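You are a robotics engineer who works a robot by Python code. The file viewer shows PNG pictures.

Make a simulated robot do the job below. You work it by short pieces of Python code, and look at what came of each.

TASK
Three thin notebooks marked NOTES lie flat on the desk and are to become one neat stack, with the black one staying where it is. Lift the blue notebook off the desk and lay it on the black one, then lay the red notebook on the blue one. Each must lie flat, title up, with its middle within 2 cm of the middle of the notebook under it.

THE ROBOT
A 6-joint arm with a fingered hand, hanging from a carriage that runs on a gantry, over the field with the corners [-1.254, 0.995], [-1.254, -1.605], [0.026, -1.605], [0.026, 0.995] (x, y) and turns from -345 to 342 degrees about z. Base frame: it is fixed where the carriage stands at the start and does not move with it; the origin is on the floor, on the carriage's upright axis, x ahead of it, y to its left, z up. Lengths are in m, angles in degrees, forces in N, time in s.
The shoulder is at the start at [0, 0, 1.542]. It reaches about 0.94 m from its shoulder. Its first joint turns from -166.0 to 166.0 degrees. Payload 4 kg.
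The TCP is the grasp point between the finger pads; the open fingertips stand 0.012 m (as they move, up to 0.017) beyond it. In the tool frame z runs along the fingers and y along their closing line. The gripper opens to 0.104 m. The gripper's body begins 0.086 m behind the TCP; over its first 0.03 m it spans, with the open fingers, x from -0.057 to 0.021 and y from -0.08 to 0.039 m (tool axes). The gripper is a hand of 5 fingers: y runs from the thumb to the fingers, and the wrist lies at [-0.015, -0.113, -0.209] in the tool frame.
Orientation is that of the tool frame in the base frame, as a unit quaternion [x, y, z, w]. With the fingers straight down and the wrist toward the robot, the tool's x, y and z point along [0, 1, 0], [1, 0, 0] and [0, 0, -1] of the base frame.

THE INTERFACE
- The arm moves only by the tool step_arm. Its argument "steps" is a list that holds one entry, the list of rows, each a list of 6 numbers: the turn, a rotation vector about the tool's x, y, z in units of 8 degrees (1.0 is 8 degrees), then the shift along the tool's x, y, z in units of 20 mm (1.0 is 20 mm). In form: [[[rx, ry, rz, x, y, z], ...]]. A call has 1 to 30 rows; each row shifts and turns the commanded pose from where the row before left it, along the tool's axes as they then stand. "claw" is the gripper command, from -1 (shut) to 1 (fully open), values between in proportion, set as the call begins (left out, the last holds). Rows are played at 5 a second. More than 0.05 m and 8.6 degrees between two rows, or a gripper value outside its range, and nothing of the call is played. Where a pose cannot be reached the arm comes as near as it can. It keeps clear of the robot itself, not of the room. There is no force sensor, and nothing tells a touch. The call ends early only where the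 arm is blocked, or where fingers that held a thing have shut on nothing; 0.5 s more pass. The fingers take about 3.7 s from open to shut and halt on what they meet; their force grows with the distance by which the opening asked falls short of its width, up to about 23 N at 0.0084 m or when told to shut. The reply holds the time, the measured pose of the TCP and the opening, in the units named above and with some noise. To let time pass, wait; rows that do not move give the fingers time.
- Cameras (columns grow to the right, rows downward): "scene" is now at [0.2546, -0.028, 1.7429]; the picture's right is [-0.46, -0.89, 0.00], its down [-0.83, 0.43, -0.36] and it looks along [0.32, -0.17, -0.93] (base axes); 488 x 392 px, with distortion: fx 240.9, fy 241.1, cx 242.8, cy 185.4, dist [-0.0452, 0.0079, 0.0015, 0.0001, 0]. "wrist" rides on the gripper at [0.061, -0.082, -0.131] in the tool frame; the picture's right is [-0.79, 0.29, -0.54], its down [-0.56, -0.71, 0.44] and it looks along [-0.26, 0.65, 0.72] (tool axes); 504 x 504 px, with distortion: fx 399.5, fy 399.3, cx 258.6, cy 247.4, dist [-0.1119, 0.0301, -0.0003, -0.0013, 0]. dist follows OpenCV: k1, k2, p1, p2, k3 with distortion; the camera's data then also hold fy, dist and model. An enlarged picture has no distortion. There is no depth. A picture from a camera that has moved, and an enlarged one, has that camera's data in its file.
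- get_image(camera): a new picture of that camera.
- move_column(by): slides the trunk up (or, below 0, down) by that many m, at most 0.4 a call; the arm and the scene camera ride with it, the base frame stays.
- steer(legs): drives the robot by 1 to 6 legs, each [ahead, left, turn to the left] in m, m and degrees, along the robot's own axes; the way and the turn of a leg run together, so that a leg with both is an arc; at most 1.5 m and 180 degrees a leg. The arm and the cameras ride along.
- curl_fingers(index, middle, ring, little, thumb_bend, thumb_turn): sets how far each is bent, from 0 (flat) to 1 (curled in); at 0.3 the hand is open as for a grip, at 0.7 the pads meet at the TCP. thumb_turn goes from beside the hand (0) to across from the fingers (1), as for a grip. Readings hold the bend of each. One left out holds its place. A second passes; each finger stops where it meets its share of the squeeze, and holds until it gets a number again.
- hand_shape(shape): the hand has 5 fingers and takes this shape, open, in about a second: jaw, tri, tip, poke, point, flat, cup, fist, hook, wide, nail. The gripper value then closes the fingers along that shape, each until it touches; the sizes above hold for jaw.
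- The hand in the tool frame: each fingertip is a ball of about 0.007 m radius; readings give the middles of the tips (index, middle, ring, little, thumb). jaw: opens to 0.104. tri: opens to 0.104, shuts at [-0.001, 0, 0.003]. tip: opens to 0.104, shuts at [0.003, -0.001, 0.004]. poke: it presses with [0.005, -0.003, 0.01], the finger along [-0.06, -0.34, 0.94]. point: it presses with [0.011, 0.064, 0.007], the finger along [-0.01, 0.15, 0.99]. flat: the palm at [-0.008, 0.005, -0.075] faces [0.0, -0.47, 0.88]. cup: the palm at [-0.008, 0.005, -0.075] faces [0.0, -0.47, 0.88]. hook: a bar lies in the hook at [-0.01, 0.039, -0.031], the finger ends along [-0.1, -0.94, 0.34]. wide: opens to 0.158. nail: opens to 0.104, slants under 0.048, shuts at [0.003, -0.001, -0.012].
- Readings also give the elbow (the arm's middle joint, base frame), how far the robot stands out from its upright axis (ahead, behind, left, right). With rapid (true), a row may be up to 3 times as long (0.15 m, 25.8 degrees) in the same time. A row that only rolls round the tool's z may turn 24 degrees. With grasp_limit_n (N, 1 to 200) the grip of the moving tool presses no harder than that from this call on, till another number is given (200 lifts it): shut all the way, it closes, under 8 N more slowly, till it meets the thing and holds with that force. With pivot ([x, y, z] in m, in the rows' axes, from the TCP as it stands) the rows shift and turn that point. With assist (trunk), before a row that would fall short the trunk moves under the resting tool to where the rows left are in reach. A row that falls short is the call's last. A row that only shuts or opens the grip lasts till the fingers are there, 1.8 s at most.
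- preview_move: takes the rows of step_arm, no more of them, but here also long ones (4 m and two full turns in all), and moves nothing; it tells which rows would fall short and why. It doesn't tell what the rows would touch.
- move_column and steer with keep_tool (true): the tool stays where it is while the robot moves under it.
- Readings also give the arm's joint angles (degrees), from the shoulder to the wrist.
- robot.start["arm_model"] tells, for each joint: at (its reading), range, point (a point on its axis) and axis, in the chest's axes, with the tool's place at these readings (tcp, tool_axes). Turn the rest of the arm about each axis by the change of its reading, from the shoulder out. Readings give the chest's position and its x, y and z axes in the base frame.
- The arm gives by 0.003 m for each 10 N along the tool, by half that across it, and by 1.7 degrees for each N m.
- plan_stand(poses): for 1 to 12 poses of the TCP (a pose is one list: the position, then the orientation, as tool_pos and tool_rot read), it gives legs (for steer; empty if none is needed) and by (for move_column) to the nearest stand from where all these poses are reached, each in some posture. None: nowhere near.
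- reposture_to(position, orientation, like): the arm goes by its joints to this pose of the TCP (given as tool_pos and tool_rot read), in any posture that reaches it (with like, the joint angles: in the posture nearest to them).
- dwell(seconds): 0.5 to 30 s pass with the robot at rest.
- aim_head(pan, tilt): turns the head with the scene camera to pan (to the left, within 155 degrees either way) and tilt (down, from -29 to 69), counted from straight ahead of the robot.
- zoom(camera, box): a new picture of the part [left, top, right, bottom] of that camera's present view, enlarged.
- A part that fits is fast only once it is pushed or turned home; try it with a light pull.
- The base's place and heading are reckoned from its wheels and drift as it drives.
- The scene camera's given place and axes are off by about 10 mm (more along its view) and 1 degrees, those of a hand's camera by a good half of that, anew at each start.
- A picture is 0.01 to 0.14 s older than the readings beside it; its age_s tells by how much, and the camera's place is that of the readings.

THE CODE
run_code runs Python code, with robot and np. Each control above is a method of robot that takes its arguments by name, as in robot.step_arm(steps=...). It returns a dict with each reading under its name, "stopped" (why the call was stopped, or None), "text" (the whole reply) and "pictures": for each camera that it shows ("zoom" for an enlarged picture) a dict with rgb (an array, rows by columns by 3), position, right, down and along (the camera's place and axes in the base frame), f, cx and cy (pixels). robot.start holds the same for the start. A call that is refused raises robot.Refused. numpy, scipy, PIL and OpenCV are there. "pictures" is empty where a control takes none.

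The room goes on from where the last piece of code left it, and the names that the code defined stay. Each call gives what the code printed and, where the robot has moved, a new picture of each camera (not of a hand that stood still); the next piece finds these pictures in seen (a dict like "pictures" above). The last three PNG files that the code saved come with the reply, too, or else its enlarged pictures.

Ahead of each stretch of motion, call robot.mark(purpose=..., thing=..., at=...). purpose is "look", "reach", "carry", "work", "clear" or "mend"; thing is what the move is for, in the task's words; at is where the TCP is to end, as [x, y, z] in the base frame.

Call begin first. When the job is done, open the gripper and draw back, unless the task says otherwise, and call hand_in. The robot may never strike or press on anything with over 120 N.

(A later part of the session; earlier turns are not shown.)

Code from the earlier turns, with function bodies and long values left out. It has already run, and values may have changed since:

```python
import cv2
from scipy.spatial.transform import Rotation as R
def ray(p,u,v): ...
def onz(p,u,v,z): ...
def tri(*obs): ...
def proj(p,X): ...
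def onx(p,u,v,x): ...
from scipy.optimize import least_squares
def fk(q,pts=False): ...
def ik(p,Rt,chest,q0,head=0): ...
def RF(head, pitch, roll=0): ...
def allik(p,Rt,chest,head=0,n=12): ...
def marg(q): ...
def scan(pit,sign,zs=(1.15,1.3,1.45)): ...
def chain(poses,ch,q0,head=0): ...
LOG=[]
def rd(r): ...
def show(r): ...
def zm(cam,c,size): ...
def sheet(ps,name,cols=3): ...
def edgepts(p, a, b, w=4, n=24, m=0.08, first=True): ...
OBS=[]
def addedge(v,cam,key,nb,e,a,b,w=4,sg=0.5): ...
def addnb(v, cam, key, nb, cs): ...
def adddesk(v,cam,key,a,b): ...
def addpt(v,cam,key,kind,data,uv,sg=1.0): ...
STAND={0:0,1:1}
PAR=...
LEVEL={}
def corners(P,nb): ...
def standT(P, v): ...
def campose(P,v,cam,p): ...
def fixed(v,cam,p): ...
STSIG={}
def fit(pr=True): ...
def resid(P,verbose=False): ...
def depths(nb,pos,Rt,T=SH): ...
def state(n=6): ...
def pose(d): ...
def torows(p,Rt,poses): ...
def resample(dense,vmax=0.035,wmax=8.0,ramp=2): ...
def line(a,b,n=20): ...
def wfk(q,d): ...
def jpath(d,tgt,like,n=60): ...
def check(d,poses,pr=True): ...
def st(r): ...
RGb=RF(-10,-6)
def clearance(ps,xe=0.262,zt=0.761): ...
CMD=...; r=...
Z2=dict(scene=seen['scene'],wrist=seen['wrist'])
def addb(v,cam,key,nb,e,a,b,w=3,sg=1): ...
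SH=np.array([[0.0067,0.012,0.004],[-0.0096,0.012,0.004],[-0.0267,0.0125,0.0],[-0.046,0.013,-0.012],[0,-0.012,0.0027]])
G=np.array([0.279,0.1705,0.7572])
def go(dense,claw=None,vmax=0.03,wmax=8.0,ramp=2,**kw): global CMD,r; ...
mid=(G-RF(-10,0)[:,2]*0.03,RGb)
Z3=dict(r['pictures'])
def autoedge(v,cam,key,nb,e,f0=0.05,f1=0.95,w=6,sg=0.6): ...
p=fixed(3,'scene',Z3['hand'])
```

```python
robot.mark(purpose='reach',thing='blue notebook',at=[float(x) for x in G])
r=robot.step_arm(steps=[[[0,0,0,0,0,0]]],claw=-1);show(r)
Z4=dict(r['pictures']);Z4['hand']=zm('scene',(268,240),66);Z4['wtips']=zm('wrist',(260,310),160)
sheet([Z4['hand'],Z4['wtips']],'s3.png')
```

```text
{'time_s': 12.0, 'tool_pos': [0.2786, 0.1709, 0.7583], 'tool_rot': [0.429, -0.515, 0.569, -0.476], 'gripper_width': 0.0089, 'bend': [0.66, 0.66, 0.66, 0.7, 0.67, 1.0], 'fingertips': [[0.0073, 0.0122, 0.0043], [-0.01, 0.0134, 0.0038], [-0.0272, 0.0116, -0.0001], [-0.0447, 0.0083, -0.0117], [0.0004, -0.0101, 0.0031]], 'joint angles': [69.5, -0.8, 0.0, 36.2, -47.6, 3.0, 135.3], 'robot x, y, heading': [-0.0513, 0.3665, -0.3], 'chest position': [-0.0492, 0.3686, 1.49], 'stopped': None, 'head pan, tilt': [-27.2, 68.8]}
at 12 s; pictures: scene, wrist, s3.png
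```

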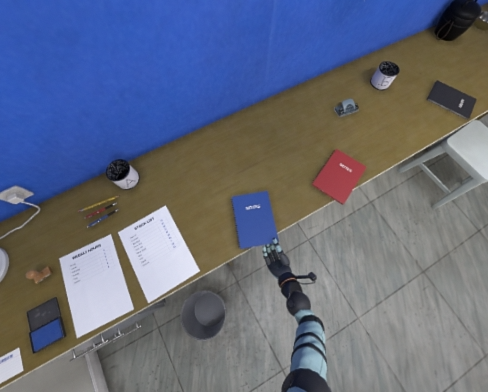

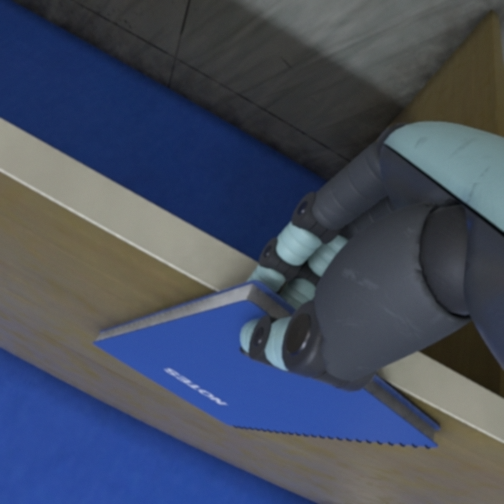

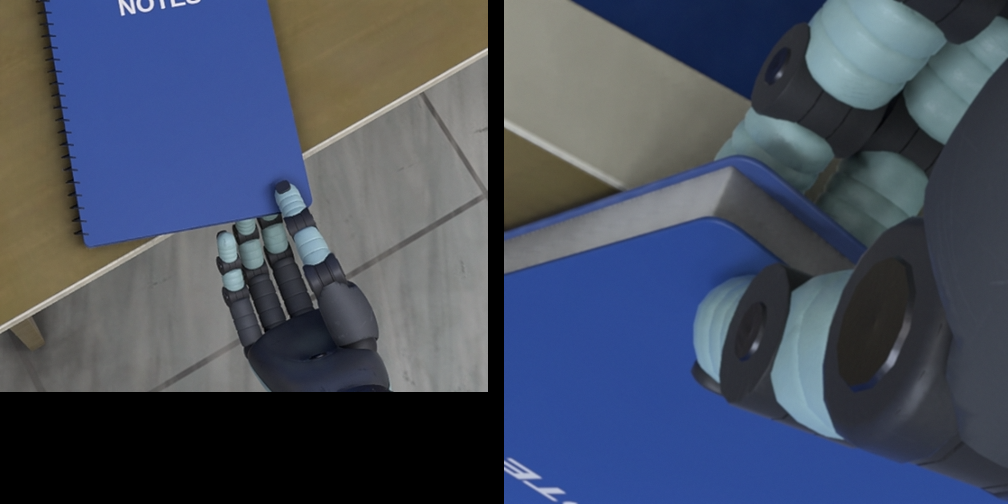

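```python
robot.mark(purpose='carry',thing='blue notebook',at=[0.38,-1.06,0.80])
go(line(CMD,(G+[0,0,0.04],RGb)),vmax=0.008)
Z4=dict(r['pictures']);Z4['blue']=zm('scene',(258,224),80);Z4['wtips']=zm('wrist',(260,310),160);Z4['wblue']=zm('wrist',(265,330),345)
LOG.append(dict(r=rd(r),pics=Z4));STAND[4]=1
sheet([Z4['blue'],Z4['wtips'],Z4['wblue']],'s3.png')
```

```text
{'time_s': 14.0, 'tool_pos': [0.2792, 0.1689, 0.7975], 'tool_rot': [0.429, -0.513, 0.569, -0.478], 'gripper_width': 0.0073, 'bend': [0.67, 0.67, 0.67, 0.7, 0.67, 1.0], 'fingertips': [[0.0065, 0.0111, 0.0049], [-0.0093, 0.0119, 0.0027], [-0.0272, 0.0116, -0.0001], [-0.0447, 0.0083, -0.0117], [-0.0011, -0.0114, 0.0023]], 'joint angles': [69.7, -9.2, 0.0, 57.8, -48.2, -6.0, 145.0], 'robot x, y, heading': [-0.0513, 0.3665, -0.3], 'chest position': [-0.0493, 0.3685, 1.49], 'stopped': None, 'head pan, tilt': [-27.2, 68.8]}
7 rows; error [ 0.0002 -0.0016  0.0003] [ 0.12   -0.0542 -0.0496]
at 14 s; pictures: scene, wrist, s3.png
```

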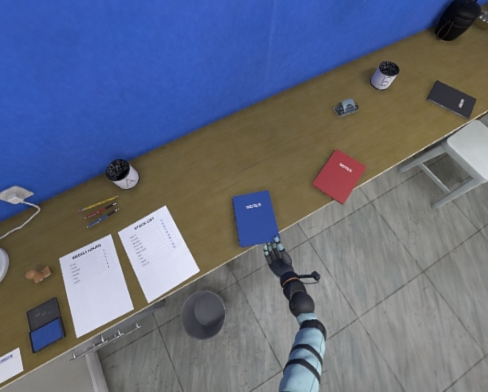

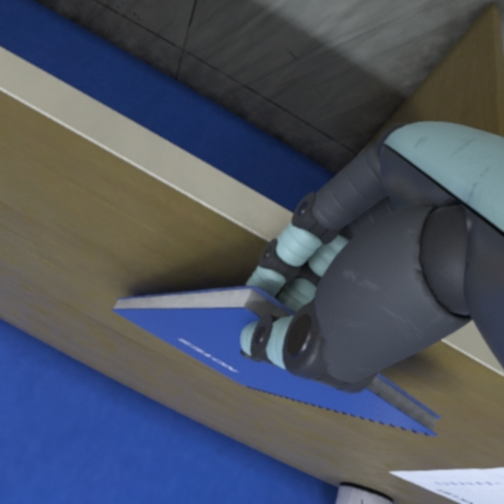

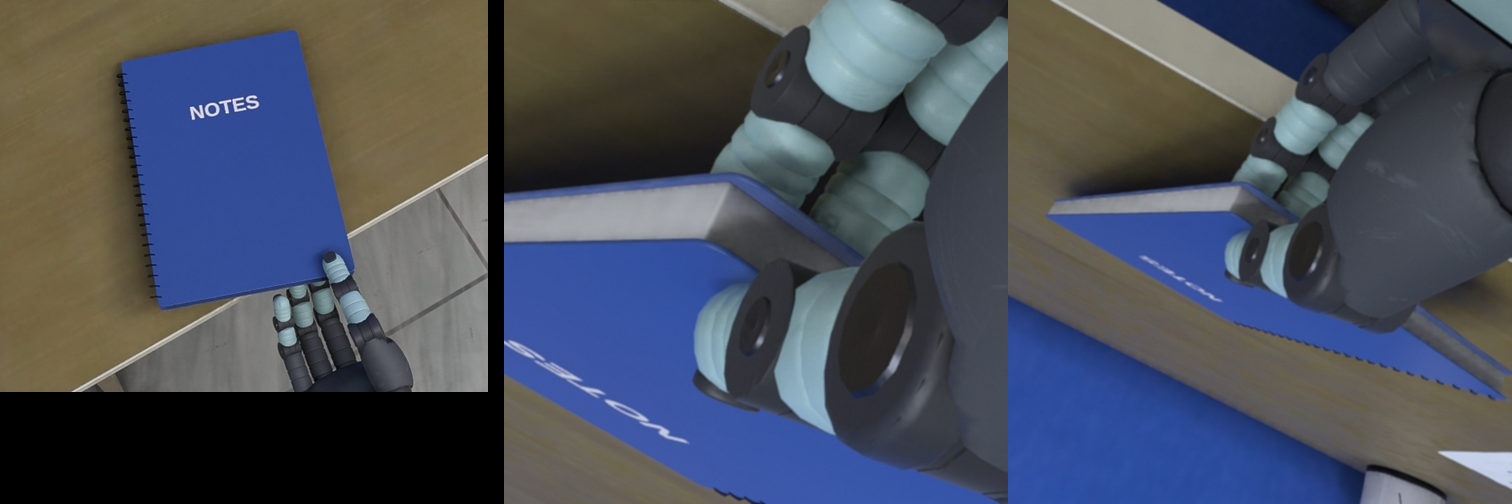

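```python
W_,L_,T_=0.149,0.2102,0.0101
LOC=np.array([[L_/2,W_/2,0],[L_/2,-W_/2,0],[-L_/2,-W_/2,0],[-L_/2,W_/2,0]])  # TL,TR,BR,BL ; x = up the page
def nbR(x): return R.from_euler('ZYX',x[3:6],degrees=True).as_matrix()
def nbc(x,dz=0): return x[:3]+(LOC+[0,0,dz])@nbR(x).T
def fitpose(x0,eo,flatz=None):
    def f(x):
        out=[]
        for p,e,uv,sg in eo:
            c=nbc(x,-T_ if e>=4 else 0);C=np.c_[p['right'],p['down'],p['along']];a=(c[e%4]-p['position'])@C;b=(c[(e+1)%4]-p['position'])@C;n=np.cross(a,b)
            for u in uv: out.append((n[0]*(u[0]-p['cx'])+n[1]*(u[1]-p['cy'])+n[2]*p['f'])/np.hypot(*n[:2])/sg)
        if flatz is not None: out+=[(x[2]-flatz)/1e-4,x[4]/.01,x[5]/.01]
        return out
    o=least_squares(f,x0,x_scale=[.01]*3+[3]*3,loss='soft_l1');print('resid',np.round(o.fun,1));return o.x
def E(p,e,a,b,w=4,sg=1):
    uv,sd=edgepts(p,a,b,w) if e<4 else edgepts(p,b,a,w)
    return (p,e,uv,(sg+sd)*(3 if e==3 else 1))
def toW(v,p,Rt=None):
    Rz,t=standT(PAR,v);return (Rz@p+t) if Rt is None else (Rz@p+t,Rz@Rt)
def report(x,v):
    print('pose',x);print('underside corners',nbc(x,-T_))
    rr=LOG[v]['r'];p,Rt=toW(v,*pose(rr));X=(p+np.array(rr['fingertips'])@Rt.T-x[:3])@nbR(x)
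    print('tips from BR corner (up page, left, above top)\n',X-LOC[2])
    print('nb in tool',Rt.T@(x[:3]-p),'up',Rt.T@nbR(x)[:,0],'left',Rt.T@nbR(x)[:,1])
ps_,pw,pt=fixed(4,'scene',Z4['blue']),fixed(4,'wrist',Z4['wblue']),fixed(4,'wrist',Z4['wtips'])
cs=[(122,61),(297,30),(355,266),(159,302)]
eo=[E(ps_,e,cs[e],cs[(e+1)%4]) for e in range(4)]+[E(pw,0,(222,321),(38,214)),E(pw,1,(38,214),(225,210)),E(pw,3,(496,398),(222,321)),E(pw,2,(405,333),(496,398)),E(pt,1,(0,242),(195,239),sg=2),E(pt,2,(215,243),(254,270),sg=2)]
xb=fitpose([0.386,0.193,0.785,-18.5,11,0],eo);report(xb,4)
```

```text
resid [ 0.9  0.9  0.2  0.6  0.2  0.5 -0.2 -0.1 -0.2 -0.9 -0.4 -0.1  0.2  0.1
  0.1 -0.1 -0.2 -0.1  0.1  0.2]
pose [  0.3885   0.1918   0.7864 -19.4774   9.4089  -3.6568]
underside corners [[0.5085 0.2275 0.7546]
 [0.4604 0.0868 0.764 ]
 [0.2649 0.156  0.7983]
 [0.313  0.2967 0.7889]]
tips from BR corner (up page, left, above top)
 [[ 0.0178  0.0116 -0.0179]
 [ 0.0134  0.0269 -0.0187]
 [ 0.0077  0.0442 -0.0185]
 [-0.007   0.0595 -0.0178]
 [ 0.0082  0.0169  0.0033]]
nb in tool [-0.042  0.022  0.102] up [0.1628 0.2645 0.9505] left [-0.9859  0.0809  0.1464]
at 14 s; pictures: none, as the robot has not moved
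```

```python
def snap(stand,sc,size=80):
    Zk=dict(r['pictures']) if r['pictures'] else dict(scene=robot.get_image(camera='scene')['pictures']['scene'],wrist=robot.get_image(camera='wrist')['pictures']['wrist'])
    v=len(LOG);LOG.append(dict(r=rd(r),pics=Zk));STAND[v]=stand;PAR.setdefault('st%d'%stand,PAR['st%d'%(stand-1)].copy() if stand>1 else np.zeros(3))
    Zk['nb']=zm('scene',proj(fixed(v,'scene',Zk['scene']),sc)[0],size);Zk['wtips']=zm('wrist',(260,310),160);Zk['wnb']=zm('wrist',(265,330),345)
    sheet([Zk['nb'],Zk['wtips'],Zk['wnb']],'s3.png');return v
go(line(CMD,(G+[0.003,0,0.062],RGb)),vmax=0.008)
v=snap(1,[0.37,0.19,0.79])
```

```text
{'time_s': 15.9, 'tool_pos': [0.2813, 0.17, 0.8206], 'tool_rot': [0.428, -0.512, 0.571, -0.478], 'gripper_width': 0.0069, 'bend': [0.67, 0.66, 0.67, 0.7, 0.67, 1.0], 'fingertips': [[0.0065, 0.0111, 0.0049], [-0.0096, 0.012, 0.0048], [-0.0272, 0.0116, -0.0001], [-0.0447, 0.0083, -0.0117], [-0.0003, -0.0121, 0.0026]], 'joint angles': [69.8, -12.0, 0.0, 65.8, -48.9, -9.2, 148.8], 'robot x, y, heading': [-0.0513, 0.3665, -0.3], 'chest position': [-0.0493, 0.3686, 1.49], 'stopped': None, 'head pan, tilt': [-27.2, 68.8]}
5 rows; error [-0.0007 -0.0005  0.0014] [-0.008  -0.2728 -0.1686]
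at 16 s; pictures: scene, wrist, s3.png
```

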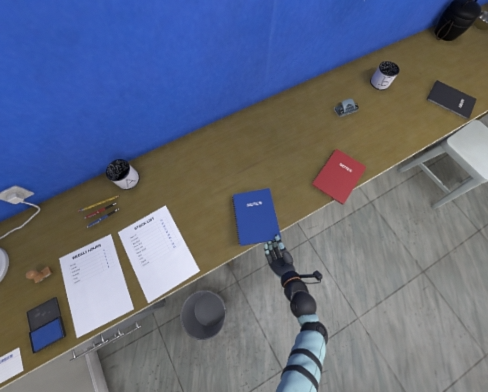

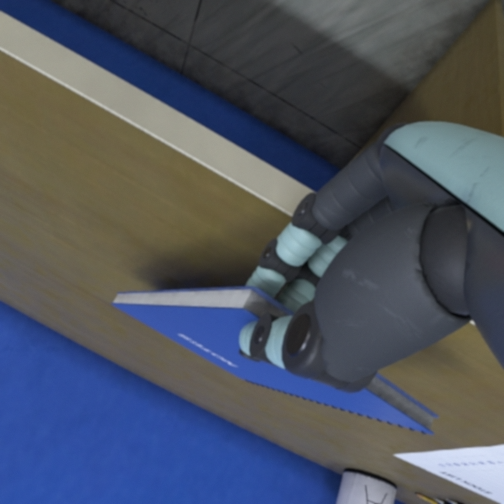

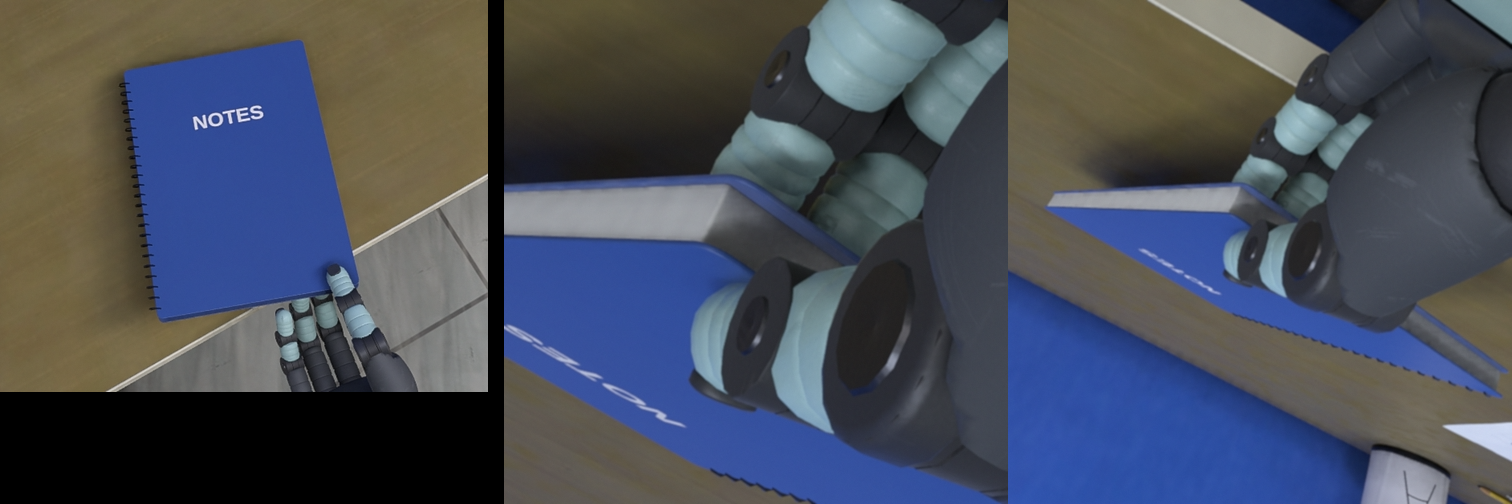

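```python
def track(x0,v,spec,its=(8,4),flatz=None):
    x=np.array(x0,float)
    for w in its:
        eo=[]
        for cam,key,e,f0,f1 in spec:
            p=fixed(v,cam,LOG[v]['pics'][key]);c=nbc(x,-T_ if e>=4 else 0);A,B=c[e%4],c[(e+1)%4];uv=proj(p,[A+(B-A)*f0,A+(B-A)*f1])
            eo.append(E(p,e,uv[0],uv[1],w))
        x=fitpose(x,eo,flatz)
    return x
def overlay(v,items,xs,name='ov.png'):
    ims=[]
    for cam,key in items:
        p=fixed(v,cam,LOG[v]['pics'][key]);im=p['rgb'].copy()
        for x,col in zip(xs,[(255,255,0),(0,255,0),(0,255,255)]):
            cv2.polylines(im,[np.round(proj(p,nbc(x))*16).astype(np.int32)],True,col,1,cv2.LINE_AA,4)
        ims.append(im)
    sheet(ims,name)
SPEC=[('scene','nb',0,.03,.97),('scene','nb',1,.03,.85),('scene','nb',2,.3,.97),('scene','nb',3,.03,.97),('wrist','wnb',0,.03,.97),('wrist','wnb',1,.1,.97),('wrist','wnb',2,.65,.98),('wrist','wnb',3,.03,.95)]
xb=track(xb+[0.002,0,0.02,0,1.2,-0.5],v,SPEC);report(xb,v)
def intool(x,v):
    p,Rt=toW(v,*pose(LOG[v]['r']));return Rt.T@(x[:3]-p),Rt.T@nbR(x)
def toolfor(x,it):
    Rt=nbR(x)@it[1].T;return x[:3]-Rt@it[0],Rt
def hpr(Rt): return R.from_matrix(Rt@RF(0,0).T).as_euler('ZYX',degrees=True)
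IT=intool(xb,v)
bx,by,bt=PAR['black']
def tilted(cx,cy,th,ztop_under,tilt,gap=0):
    # far (page top) edge over its final place, near end raised by tilt
    u=np.array([np.cos(np.radians(th)),np.sin(np.radians(th)),0]);far=np.array([cx,cy,ztop_under+gap])+u*L_/2
    x=np.r_[0,0,0,th,tilt,0];x[:3]=far+nbR(x)@[-L_/2,0,T_];return x
for tilt,gap in((8,0.04),(10,0.0)):
    T=toolfor(tilted(bx,by,bt-180,0.7633,tilt,gap),IT);print(T[0],hpr(T[1]))
    for ch in[(-0.05,-1.05,1.49),(0.0,-1.0,1.49),(0.0,-1.05,1.49),(0.02,-1.05,1.49),(0.02,-1.1,1.49),(0.02,-1.05,1.53)]:
        o=chain([T,(T[0]+[0,0,-0.01],RF(35,30)),(T[0]+[0,0,-0.015],RF(35,55))],ch,[50,-5,0,65,-50,-30,145]);print('  ',ch,[round(m) for m,q in o],o[0][1].round(0))
```

```text
resid [ 0.1 -0.2 -0.1  0.2 -0.1 -0.1 -0.   0.   1.5 -0.7  0.1 -0.1 -0.3  1.4
  0.3  0.2]
resid [ 0.2  0.1  0.1  0.5  0.  -0.1 -0.1 -0.   0.1 -0.7 -0.4 -0.2  0.5 -0.2
  0.2  0.4]
pose [  0.3887   0.1902   0.8072 -20.3573  10.2964  -4.03  ]
underside corners [[0.5087 0.2242 0.7733]
 [0.4588 0.0842 0.7836]
 [0.2649 0.1561 0.8212]
 [0.3148 0.2961 0.8109]]
tips from BR corner (up page, left, above top)
 [[ 0.0194  0.0135 -0.0169]
 [ 0.0168  0.0294 -0.0172]
 [ 0.009   0.0459 -0.0176]
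 [-0.006   0.061  -0.0172]
 [ 0.0095  0.0178  0.0048]]
nb in tool [-0.0392  0.0245  0.1002] up [0.175  0.2833 0.9429] left [-0.9838  0.0874  0.1563]
[ 0.3781 -1.0668  0.8337] [35.4054 -9.2024  3.6089]
   (-0.05, -1.05, 1.49) [18, 9, 29] [ 45.   7.   0.  43. -66. -17. 142.]
   (0.0, -1.0, 1.49) [8, 12, 28] [ 61.   9.   0.  37. -76. -26. 134.]
   (0.0, -1.05, 1.49) [11, 10, 27] [ 55.   1.   0.  49. -73. -23. 140.]
   (0.02, -1.05, 1.49) [8, 11, 27] [ 60.  -1.   0.  50. -76. -25. 138.]
   (0.02, -1.1, 1.49) [13, 8, 27] [ 50.  -7.   0.  58. -71. -20. 142.]
   (0.02, -1.05, 1.53) [15, 20, 34] [ 59.   8.   0.  24. -69. -20. 121.]
[ 0.3792 -1.0663  0.8005] [35.3597 -7.2275  3.9281]
   (-0.05, -1.05, 1.49) [21, 16, 35] [ 44.  14.   0.  23. -61. -12. 131.]
   (0.0, -1.0, 1.49) [12, 21, 34] [ 60.  18.   0.  14. -67. -21. 119.]
   (0.0, -1.05, 1.49) [16, 17, 33] [ 53.   6.   0.  36. -68. -20. 131.]
   (0.02, -1.05, 1.49) [14, 18, 33] [ 58.   3.   0.  38. -70. -23. 130.]
   (0.02, -1.1, 1.49) [18, 13, 27] [ 48.  -4.   0.  48. -66. -18. 136.]
   (0.02, -1.05, 1.53) [-1, 25, 34] [ 56.  14.   0.  10. -62. -15. 114.]
at 16 s; pictures: none, as the robot has not moved
```

```python
p0=fixed(0,'scene',LOG[0]['pics']['scene'])
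OB={n:np.array([onz(p0,u/3-1/3,w/3-1/3,0.753) for u,w in uv]) for n,uv in dict(punch=[(835,490),(900,468),(822,462)],cup=[(955,380),(980,396),(1005,385)]).items()};print(OB)
d=st(r);ch0=d['chest position'];h0=d['robot x, y, heading'][2]
T=toolfor(tilted(bx,by,bt-180,0.7633,9,0.045),IT);ch1=np.array([0.0,-1.06,ch0[2]]);turn=27.0
Rz=lambda a:R.from_euler('z',a,degrees=True).as_matrix()
T1=(ch0+Rz(-turn)@(T[0]-ch1),Rz(-turn)@T[1]);print(T1[0],hpr(T1[1]))
dn=line(CMD,T1);check(d,resample(dn,0.012,4))
def arcs(ch0,h0,ch1,turn,n=2):
    D=(ch1-ch0)/n;legs=[];ph=turn/n;k=1 if abs(ph)<1e-6 else np.radians(ph/2)/np.sin(np.radians(ph/2))
    for i in range(n):
        b=Rz(-(h0+ph*(i+.5)))@D*k;legs.append([round(float(b[0]),4),round(float(b[1]),4),round(float(ph),2)])
    return legs
legs=arcs(ch0,h0,ch1,turn);print(legs)
for t in np.linspace(0,1,15):
    c=ch0+(ch1-ch0)*t;p=c+Rz(turn*t)@(T1[0]-ch0);Rt=Rz(turn*t)@T1[1];X=p+Rt@IT[0]+LOC@(Rt@IT[1]).T
    print(round(t,2),X[:2].round(3).tolist())
```

```text
{'punch': array([[ 0.6238, -0.4024,  0.753 ],
       [ 0.6083, -0.5108,  0.753 ],
       [ 0.6748, -0.41  ,  0.753 ]]), 'cup': array([[ 0.7016, -0.6808,  0.753 ],
       [ 0.6569, -0.6988,  0.753 ],
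       [ 0.6548, -0.7478,  0.753 ]])}
[0.2851 0.1909 0.8421] [ 8.3811 -8.215   3.7689]
[0.282 0.172 0.821] z [ 0.98 -0.15  0.11] 23 [ 70. -12.   0.  66. -51. -11. 149.]
[0.283 0.175 0.824] z [ 0.99 -0.1   0.11] 25 [ 73. -10.   0.  65. -55. -13. 147.]
[0.283 0.179 0.829] z [ 0.99 -0.04  0.12] 24 [ 76.  -9.   0.  63. -60. -16. 146.]
[0.284 0.183 0.833] z [0.99 0.02 0.12] 19 [ 77.  -7.   0.  61. -65. -19. 146.]
[0.284 0.186 0.837] z [0.99 0.07 0.13] 15 [ 79.  -5.   0.  59. -69. -21. 145.]
[0.285 0.189 0.84 ] z [0.98 0.12 0.14] 13 [ 79.  -3.   0.  57. -71. -23. 145.]
[0.285 0.191 0.842] z [0.98 0.14 0.14] 11 [ 79.  -2.   0.  56. -73. -23. 145.]
[[-0.0551, -0.7143, 13.5], [-0.2203, -0.6817, 13.5]]
0.0 [[0.485, 0.319, 0.818], [0.483, 0.17, 0.818]]
0.07 [[0.49, 0.235, 0.818], [0.493, 0.086, 0.818]]
0.14 [[0.494, 0.151, 0.818], [0.502, 0.002, 0.818]]
0.21 [[0.498, 0.067, 0.818], [0.511, -0.081, 0.818]]
0.29 [[0.501, -0.017, 0.818], [0.519, -0.165, 0.818]]
0.36 [[0.503, -0.101, 0.818], [0.527, -0.248, 0.818]]
0.43 [[0.505, -0.185, 0.818], [0.533, -0.331, 0.818]]
0.5 [[0.506, -0.269, 0.818], [0.539, -0.414, 0.818]]
0.57 [[0.507, -0.353, 0.818], [0.545, -0.497, 0.818]]
0.64 [[0.507, -0.437, 0.818], [0.55, -0.58, 0.818]]
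0.71 [[0.507, -0.522, 0.818], [0.554, -0.663, 0.818]]
0.79 [[0.505, -0.606, 0.818], [0.558, -0.746, 0.818]]
0.86 [[0.504, -0.691, 0.818], [0.561, -0.829, 0.818]]
0.93 [[0.501, -0.776, 0.818], [0.563, -0.912, 0.818]]
1.0 [[0.499, -0.861, 0.818], [0.565, -0.995, 0.818]]
at 16 s; pictures: none, as the robot has not moved
```

```python
robot.mark(purpose='carry',thing='blue notebook',at=[0.379,-1.066,0.80])
if go(dn,vmax=0.012,wmax=4.5):
    if r['gripper_width']>0.005:
        c0=st(r)
        r=robot.steer(legs=legs);show(r)
        STSIG['st2']=np.array([.012,.015,.8])
        v=snap(2,[0.43,-0.98,0.79],95)
```

```text
{'time_s': 17.7, 'tool_pos': [0.2837, 0.1905, 0.8432], 'tool_rot': [-0.48, 0.444, -0.476, 0.588], 'gripper_width': 0.007, 'bend': [0.67, 0.66, 0.67, 0.7, 0.67, 1.0], 'fingertips': [[0.0065, 0.0111, 0.0049], [-0.0096, 0.012, 0.0048], [-0.0272, 0.0116, -0.0001], [-0.0447, 0.0083, -0.0117], [-0.0003, -0.0121, 0.0026]], 'joint angles': [79.8, -2.0, 0.0, 55.9, -73.1, -23.4, 144.3], 'robot x, y, heading': [-0.0513, 0.3665, -0.3], 'chest position': [-0.0493, 0.3687, 1.49], 'stopped': None, 'head pan, tilt': [-27.2, 68.8]}
6 rows; error [-0.0014 -0.0004  0.0011] [ 0.0248 -0.1086 -0.1397]
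{'time_s': 25.2, 'tool_pos': [0.3925, -1.0729, 0.8432], 'tool_rot': [-0.573, 0.316, -0.321, 0.685], 'gripper_width': 0.0071, 'bend': [0.67, 0.67, 0.66, 0.7, 0.67, 1.0], 'fingertips': [[0.0065, 0.0111, 0.0049], [-0.0108, 0.0125, 0.0034], [-0.0272, 0.0116, -0.0001], [-0.0447, 0.0083, -0.0117], [-0.0003, -0.0121, 0.0026]], 'joint angles': [79.8, -2.0, 0.0, 55.9, -73.0, -23.4, 144.3], 'robot x, y, heading': [0.0125, -1.0696, 27.3], 'chest position': [0.0142, -1.0705, 1.4912], 'stopped': None, 'head pan, tilt': [-27.2, 68.8]}
at 25 s; pictures: scene, wrist, s3.png
```

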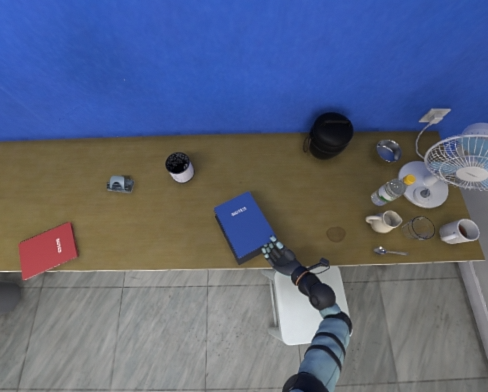

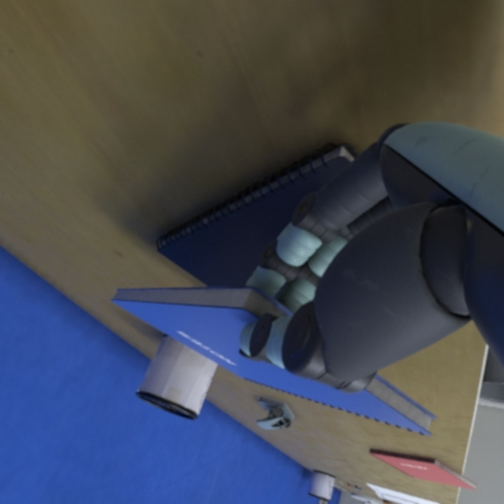

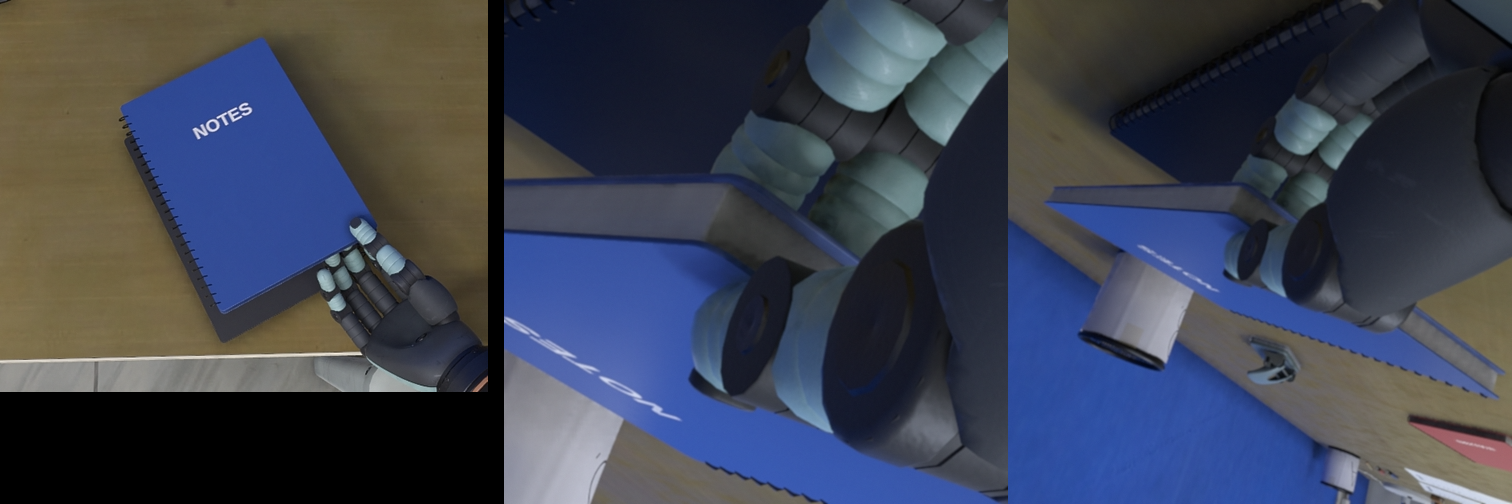

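```python
Zk=LOG[v]['pics'];Zk['red']=zm('scene',(48,250),70);Zk['wblack']=zm('wrist',(255,215),220)
print(addedge(v,'scene','nb','black',0,(318,292),(223,343)),addedge(v,'scene','nb','black',1,(223,343),(123,141),3),adddesk(v,'scene','nb',(355,351),(0,359)))
fit(False)
print([autoedge(v,'scene','red','red',e) for e in range(4)])
fit()
p,Rt=toW(v,*pose(r));x0=np.r_[p+Rt@IT[0],R.from_matrix(Rt@IT[1]).as_euler('ZYX',degrees=True)]
xb=track(x0,v,SPEC);report(xb,v)
def flat(nb): return np.r_[PAR[nb][:2],PAR['dims'][2]+PAR['dims'][3]*LEVEL.get(nb,1),PAR[nb][2],0,0]
overlay(v,[('scene','nb'),('wrist','wblack'),('wrist','wnb'),('scene','red')],[xb,flat('black'),flat('red')])
```

```text
0.11 0.13 0.12
  big 2 wrist desk None [-2.9]
  big 2 wrist desk None [-3.1]
  big 2 wrist tip 1 [ -1.7 -13.7]
  big 2 scene tip 4 [0.3 5.6]
cost 33.458465213069886 239
[0.08, 0.08, 0.11, 0.12]
  big 2 wrist desk None [-2.9]
  big 2 wrist desk None [-3.1]
  big 2 wrist tip 1 [ -1.8 -13.7]
  big 2 scene tip 4 [0.3 5.5]
cost 33.678257213587294 247
scene [-0.0011 -0.0035  0.0032  0.2159  0.1064  1.244 ] +- [0.0013 0.0022 0.002  0.1296 0.0802 0.1229]
wrist [-0.0015  0.0053 -0.0077 -0.1455 -0.6996 -0.448 ] +- [0.0007 0.0006 0.0013 0.0762 0.1066 0.1035]
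dims [0.1491 0.2102 0.7531 0.0102] +- [0.0004 0.0005 0.0008 0.0001]
desk [ 0.2977 -0.0023] +- [0.0011 0.0022]
blue [  0.3877   0.1935 -18.5404] +- [0.0014 0.0013 0.1328]
red [  0.3749  -0.2146 -65.8593] +- [0.001  0.0008 0.1423]
black [  0.4359  -0.9759 206.2622] +- [0.0019 0.0018 0.1773]
st1 [-0.0002 -0.0008  0.0498] +- [0.0013 0.0013 0.0805]
st2 [0.0025 0.0007 0.0227] +- [0.0027 0.0028 0.1124]
resid [ 0.  -0.   0.1  0.4 -0.2 -0.1 -0.3 -0.1  0.4 -1.  -0.3 -0.2  0.4  0.1
  0.6  0.4]
resid [-0.  -0.   0.1  0.4 -0.2 -0.2 -0.3 -0.1  0.4 -1.  -0.3 -0.2  0.4  0.2
  0.6  0.5]
pose [ 0.4546 -0.9781  0.8361 26.4195  9.3802  0.4734]
underside corners [[ 0.5129 -0.8658  0.8096]
 [ 0.5791 -0.9994  0.8084]
 [ 0.3933 -1.0916  0.8426]
 [ 0.3272 -0.9581  0.8439]]
tips from BR corner (up page, left, above top)
 [[ 0.019   0.0121 -0.0173]
 [ 0.0148  0.029  -0.0186]
 [ 0.0083  0.0445 -0.0184]
 [-0.0068  0.0594 -0.0182]
 [ 0.0089  0.0166  0.0043]]
nb in tool [-0.0394  0.0246  0.1014] up [0.1843 0.2899 0.9391] left [-0.9825  0.0809  0.1678]
at 25 s; pictures: ov.png
```

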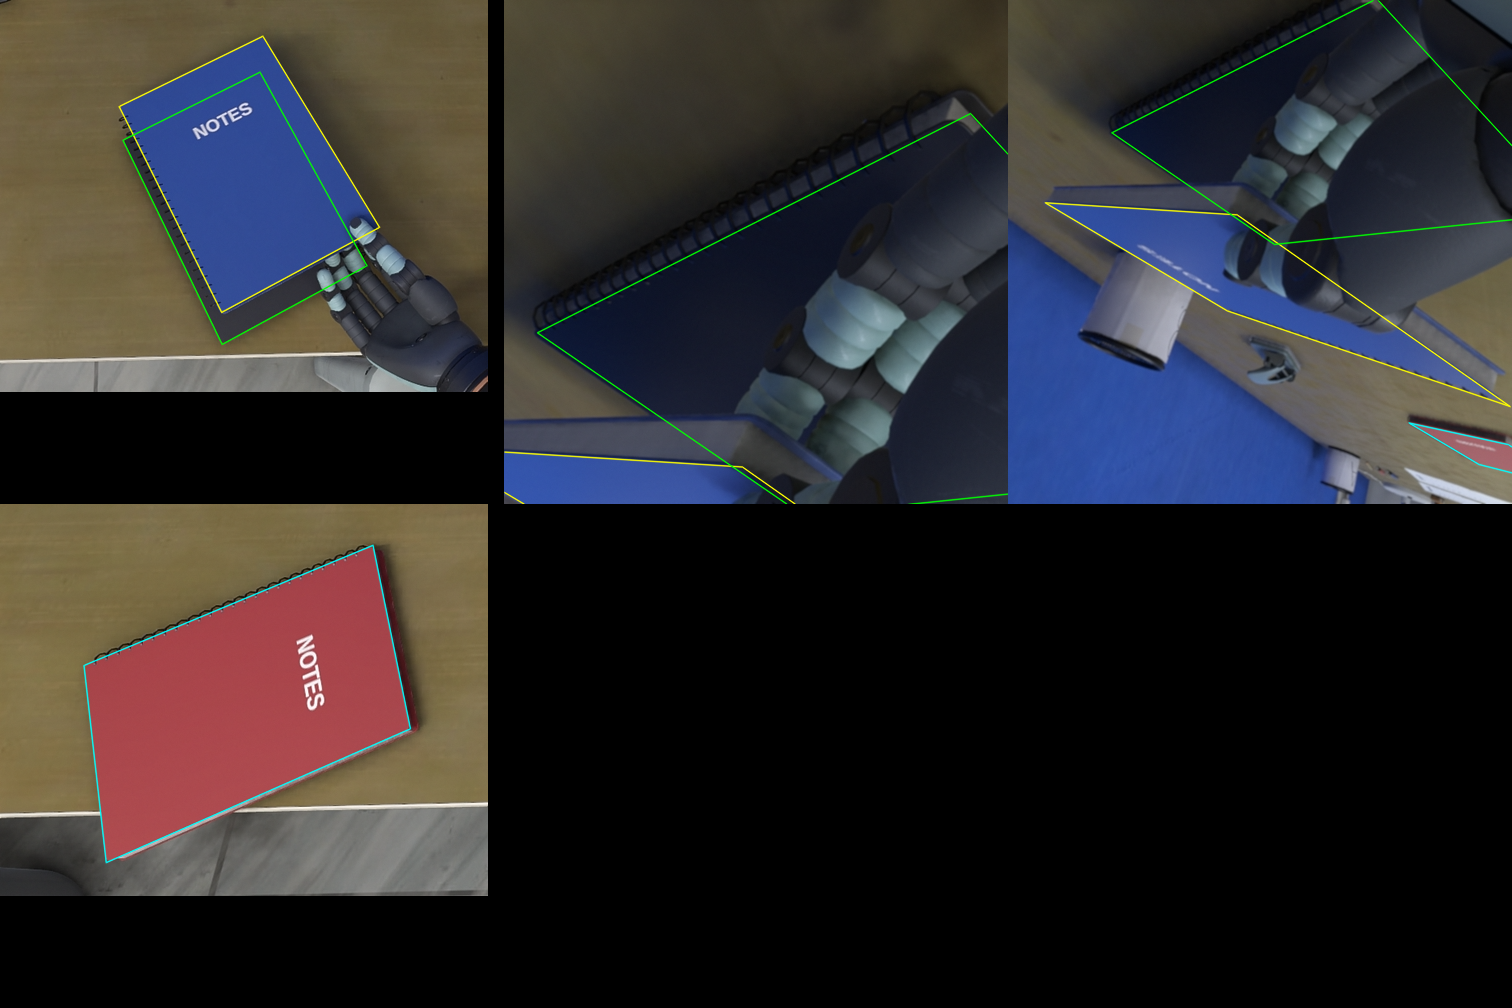

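```python
Zk['wfing']=robot.zoom(camera='wrist',box=[230,110,440,320])['pictures']['zoom']
im=np.clip((Zk['wfing']['rgb']/255.)**0.55*255,0,255).astype(np.uint8)
pf=fixed(v,'wrist',Zk['wfing']);p,Rt=toW(v,*pose(r))
im=cv2.resize(im,None,fx=2,fy=2,interpolation=cv2.INTER_CUBIC);im2=im.copy()
for img,xx in((im,0.010),(im2,-0.010)):
  for y in np.arange(0,0.051,0.01):
    for z in np.arange(-0.08,0.011,0.01):
        u=proj(pf,p+Rt@[xx,y,z])[0]*2
        cv2.circle(img,tuple(int(a) for a in u),2,(255,255,0),-1);cv2.putText(img,'%d,%d'%(round(y*100),round(z*100)),tuple(int(a)+3 for a in u),0,0.4,(255,255,0),1)
sheet([im,im2],'ov.png')
```

```text
at 25 s; pictures: none, as the robot has not moved
```

```python
sheet([im,im2],'grid.png')
```

```text
at 25 s; pictures: none, as the robot has not moved
```

View /workdir/runs/start0/grid.png

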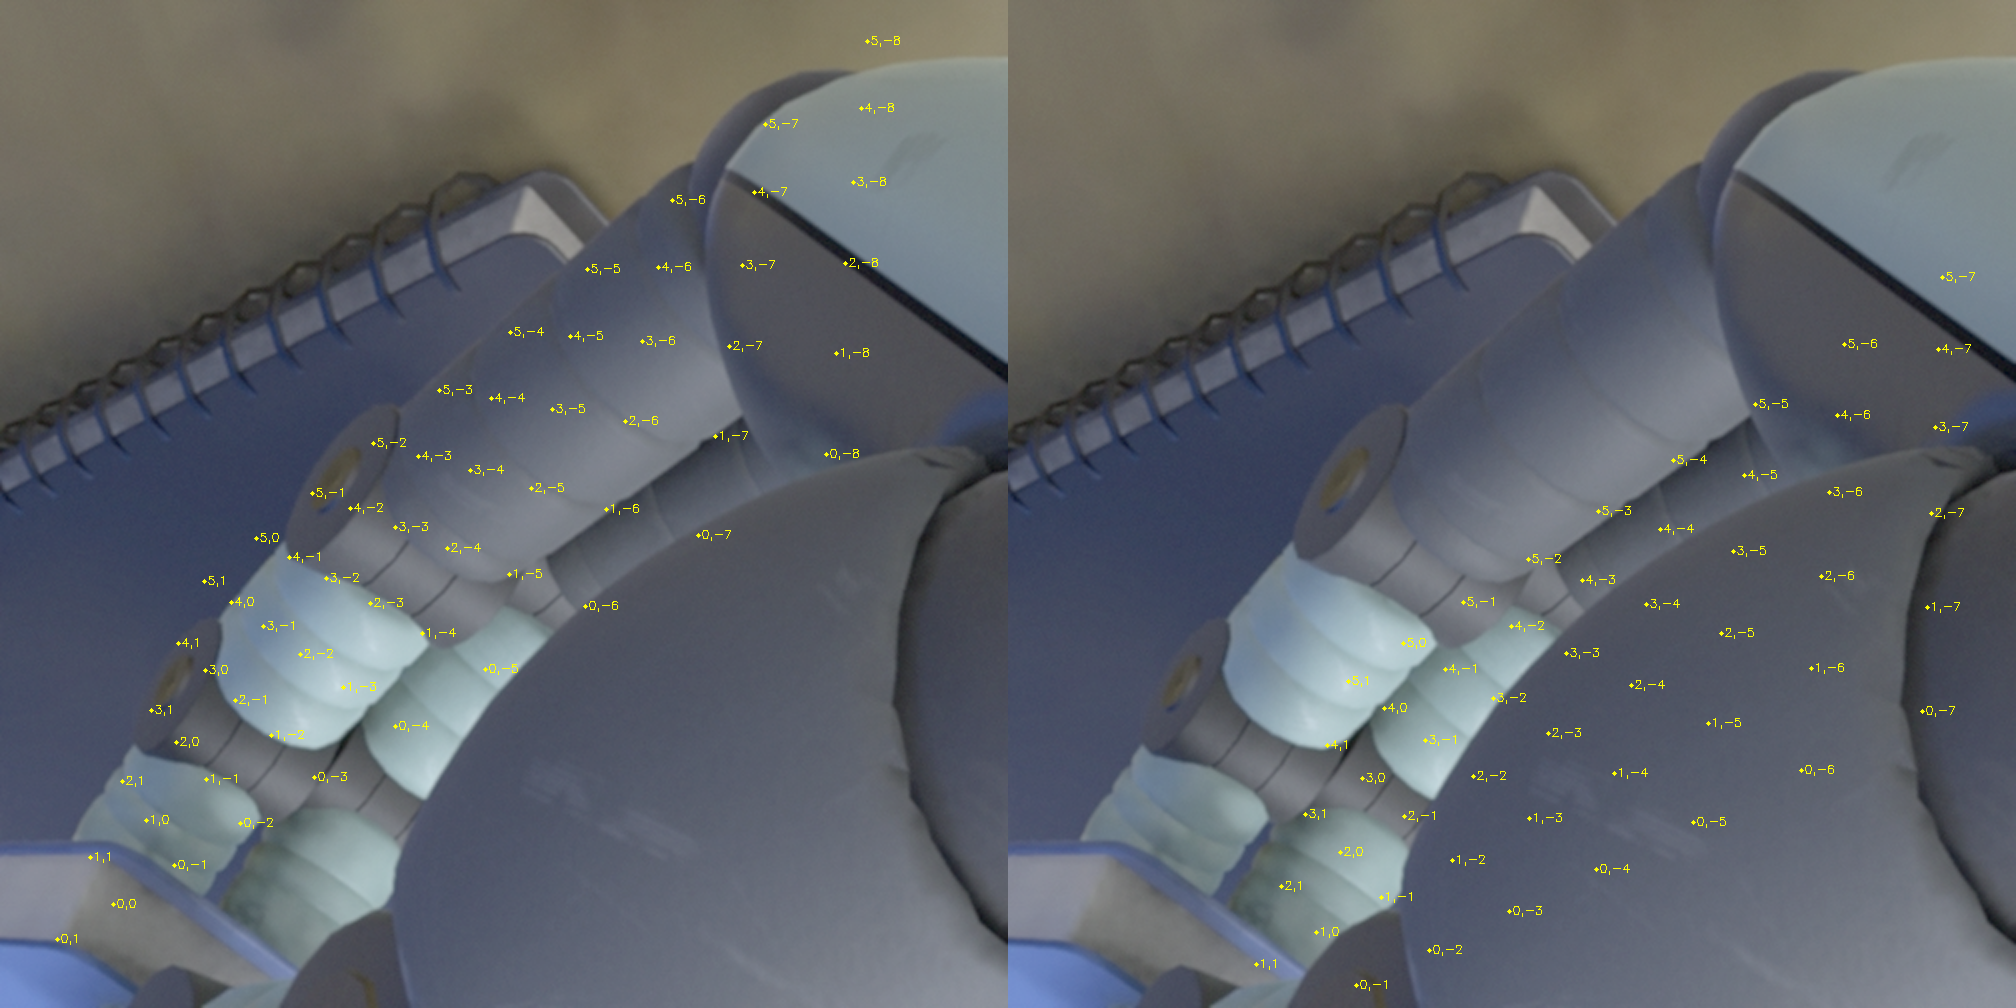

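```python
def fromW(v,p,Rt):
    Rz_,t=standT(PAR,v);return Rz_.T@(p-t),Rz_.T@Rt
# commanded pose after the drive: carried along with the chest
d=st(r);dh=d['robot x, y, heading'][2]-c0['robot x, y, heading'][2]
CMD=(d['chest position']+Rz(dh)@(CMD[0]-c0['chest position']),Rz(dh)@CMD[1])
print('cmd vs read',pose(r)[0]-CMD[0],np.degrees(R.from_matrix(pose(r)[1]@CMD[1].T).as_rotvec()))
CMD=pose(r)   # plan relative to the measured pose, as the pictures do
IT=intool(xb,v);bx,by,bt=PAR['black']
xt=tilted(bx,by,bt-180,0.7633,13.5,-0.0005)
TA=fromW(v,*toolfor(xt,IT));print(TA[0],hpr(TA[1]))
mid=(TA[0]+[0,0,0.012],TA[1])
dn=line(CMD,mid)+line(mid,TA)[1:];print(check(d,resample(dn,0.009,3),False))
robot.mark(purpose='carry',thing='blue notebook',at=[float(x) for x in TA[0]])
if go(dn,vmax=0.008,wmax=2.5):
    v=snap(2,[0.43,-0.98,0.79],95)
    xb=track(xt,v,SPEC);report(xb,v);print(xt)
```

```text
cmd vs read [-0.0004  0.     -0.0001] [ 0.0374 -0.0536 -0.0041]
[ 0.379  -1.0679  0.8116] [35.9268 -4.1411  4.0022]
11.451379033031813
{'time_s': 27.7, 'tool_pos': [0.3782, -1.0673, 0.811], 'tool_rot': [-0.595, 0.329, -0.31, 0.665], 'gripper_width': 0.0071, 'bend': [0.67, 0.67, 0.66, 0.7, 0.67, 1.0], 'fingertips': [[0.0065, 0.0111, 0.0049], [-0.0108, 0.0125, 0.0034], [-0.0272, 0.0116, -0.0001], [-0.0447, 0.0083, -0.0117], [-0.0003, -0.0121, 0.0026]], 'joint angles': [79.6, -2.6, 0.0, 52.7, -68.6, -25.1, 139.6], 'robot x, y, heading': [0.0125, -1.0698, 27.3], 'chest position': [0.0144, -1.0709, 1.4912], 'stopped': None, 'head pan, tilt': [-27.2, 68.8]}
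7 rows; error [-0.0008  0.0006 -0.0006] [ 0.0836 -0.2093  0.1358]
resid [-0.   0.  -0.1  0.1 -0.1 -0.  -0.1 -0.   3.7 -0.7  0.2 -0.1 -0.4  1.5
  0.3  0.3]
resid [ 0.1  0.1  0.   0.1 -0.   0.  -0.1 -0.   0.1 -0.3 -0.  -0.1  0.1  0.2
  0.4  0.4]
pose [ 0.44   -0.973   0.8001 26.2625 12.265   0.0113]
underside corners [[ 0.4972 -0.8617  0.7679]
 [ 0.5631 -0.9953  0.7679]
 [ 0.3789 -1.0862  0.8125]
 [ 0.313  -0.9526  0.8125]]
tips from BR corner (up page, left, above top)
 [[ 0.0193  0.0122 -0.0188]
 [ 0.0151  0.0291 -0.0201]
 [ 0.0085  0.0445 -0.0197]
 [-0.0066  0.0595 -0.0193]
 [ 0.0096  0.0167  0.003 ]]
nb in tool [-0.0392  0.0215  0.1018] up [0.186  0.2729 0.9439] left [-0.9821  0.0806  0.1702]
[ 0.4406 -0.9736  0.7972 26.2622 13.5     0.    ]
at 28 s; pictures: scene, wrist, s3.png
```

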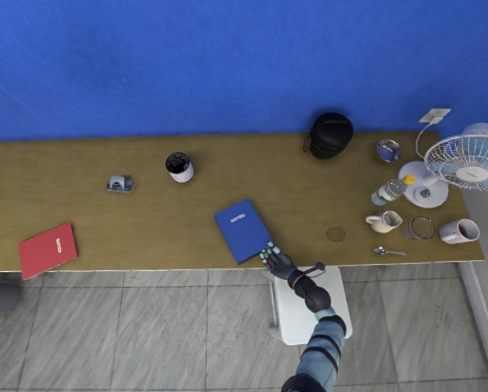

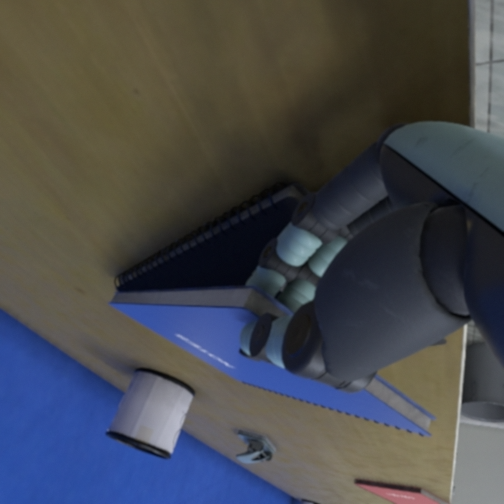

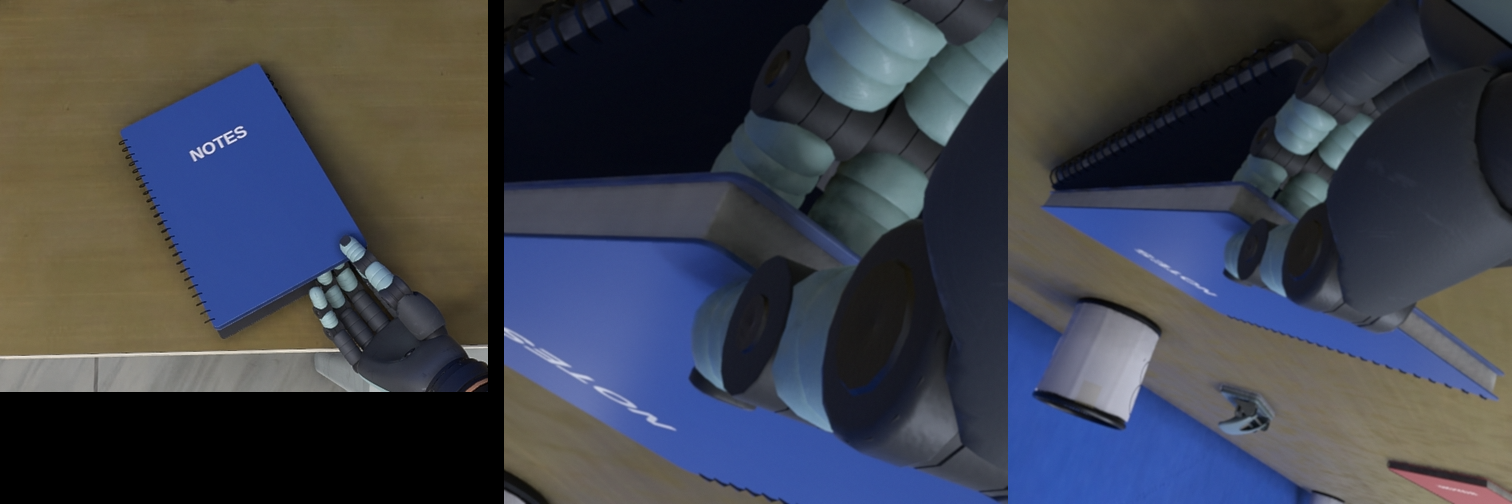

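```python
def itip(w): return np.array([np.interp(w,[0.007,0.0256,0.104],a) for a in([0.0065,0.0075,0.0109],[0.0111,0.0198,0.0576],[0.0049,0.0039,0.0026])])
sm=lambda t:np.clip(t,0,1)**2*(3-2*np.clip(t,0,1))
def play(ps,claw=None):
    global CMD,r
    rows=torows(*CMD,ps);pv=robot.preview_move(steps=[rows])['text']
    if not pv.startswith('every'): print('NOT MOVED',pv);return None
    r=robot.step_arm(steps=[rows],**({} if claw is None else dict(claw=claw)));CMD=ps[-1];show(r)
    p,Rt=pose(r);print(len(rows),'rows; error',p-CMD[0],np.degrees(R.from_matrix(Rt@CMD[1].T).as_rotvec()));return r
ub=Rz(bt-180)[:,0]
ci=CMD[0]+CMD[1]@itip(0.007);h_,p_,r_=hpr(CMD[1]);c1=ci-ub*0.0100;c1[2]=0.779
N=13;ps=[]
for k in range(1,N+1):
    t=k/N;w=np.clip(0.007+0.028*(k*0.2-0.25),0.007,0.070);f=0.5*sm(t)+0.5*t
    Rt=RF(h_,p_+(35-p_)*f,r_*(1-0.5*f));c=ci+(c1-ci)*sm(t)
    ps.append((c-Rt@itip(w),Rt))
    a=(w-0.007)/0.097;low=[(ps[-1][0]+Rt@q)[2] for q in([-0.01,0.046+a*0.028,-0.029],[0.015,0.045,-0.075])]
    print(k,round(w,3),c.round(4),ps[-1][0].round(4),np.round(low,3))
print(check(st(r),ps,False))
robot.mark(purpose='carry',thing='blue notebook',at=[float(x) for x in ps[-1][0]])
if play(ps,claw=0.35):
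    v=snap(2,[0.43,-0.98,0.79],95)
    p,Rt=toW(v,*pose(r));print(p+np.array(r['fingertips'])@Rt.T)
```

```text
1 0.007 [ 0.3869 -1.0692  0.8001] [ 0.3792 -1.0677  0.8114] [0.765 0.762]
2 0.011 [ 0.3864 -1.0694  0.799 ] [ 0.3792 -1.0674  0.8125] [0.766 0.767]
3 0.017 [ 0.3858 -1.0698  0.7975] [ 0.3794 -1.0669  0.8138] [0.767 0.772]
4 0.022 [ 0.385  -1.0702  0.7956] [ 0.3797 -1.0663  0.8146] [0.768 0.777]
5 0.028 [ 0.3841 -1.0706  0.7933] [ 0.3802 -1.0655  0.8151] [0.769 0.783]
6 0.034 [ 0.383  -1.0711  0.7909] [ 0.3808 -1.0646  0.8152] [0.77  0.788]
7 0.039 [ 0.382  -1.0716  0.7885] [ 0.3817 -1.0636  0.8151] [0.771 0.794]
8 0.045 [ 0.381  -1.0721  0.7861] [ 0.3828 -1.0623  0.8148] [0.773 0.799]
9 0.05 [ 0.3801 -1.0726  0.7838] [ 0.3841 -1.0608  0.8145] [0.774 0.804]
10 0.056 [ 0.3793 -1.073   0.7819] [ 0.3856 -1.0592  0.8142] [0.775 0.809]
11 0.062 [ 0.3786 -1.0733  0.7804] [ 0.3874 -1.0576  0.8143] [0.776 0.813]
12 0.067 [ 0.3782 -1.0735  0.7794] [ 0.3892 -1.0558  0.8147] [0.778 0.818]
13 0.07 [ 0.378  -1.0736  0.779 ] [ 0.3905 -1.0547  0.8148] [0.779 0.821]
5.668851859023022
{'time_s': 30.8, 'tool_pos': [0.3904, -1.0539, 0.8149], 'tool_rot': [0.781, -0.417, 0.204, -0.418], 'gripper_width': 0.0726, 'bend': [0.42, 0.43, 0.43, 0.43, 0.43, 1.0], 'fingertips': [[0.0083, 0.0422, 0.0054], [-0.01, 0.0427, 0.0038], [-0.0299, 0.0419, -0.0004], [-0.0526, 0.0422, -0.0116], [-0.0007, -0.0428, 0.0031]], 'joint angles': [45.0, -8.1, 0.0, 88.8, -39.8, -65.3, 166.3], 'robot x, y, heading': [0.0125, -1.0698, 27.3], 'chest position': [0.0144, -1.0709, 1.4912], 'stopped': None, 'head pan, tilt': [-27.2, 68.8]}
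13 rows; error [-0.0001  0.0008  0.0001] [ 0.3084 -0.3085 -0.0879]
[[ 0.381  -1.07    0.7769]
 [ 0.3692 -1.0559  0.7779]
 [ 0.3555 -1.0414  0.7815]
 [ 0.3349 -1.0282  0.7883]
 [ 0.4152 -1.038   0.8484]]
at 31 s; pictures: scene, wrist, s3.png
```

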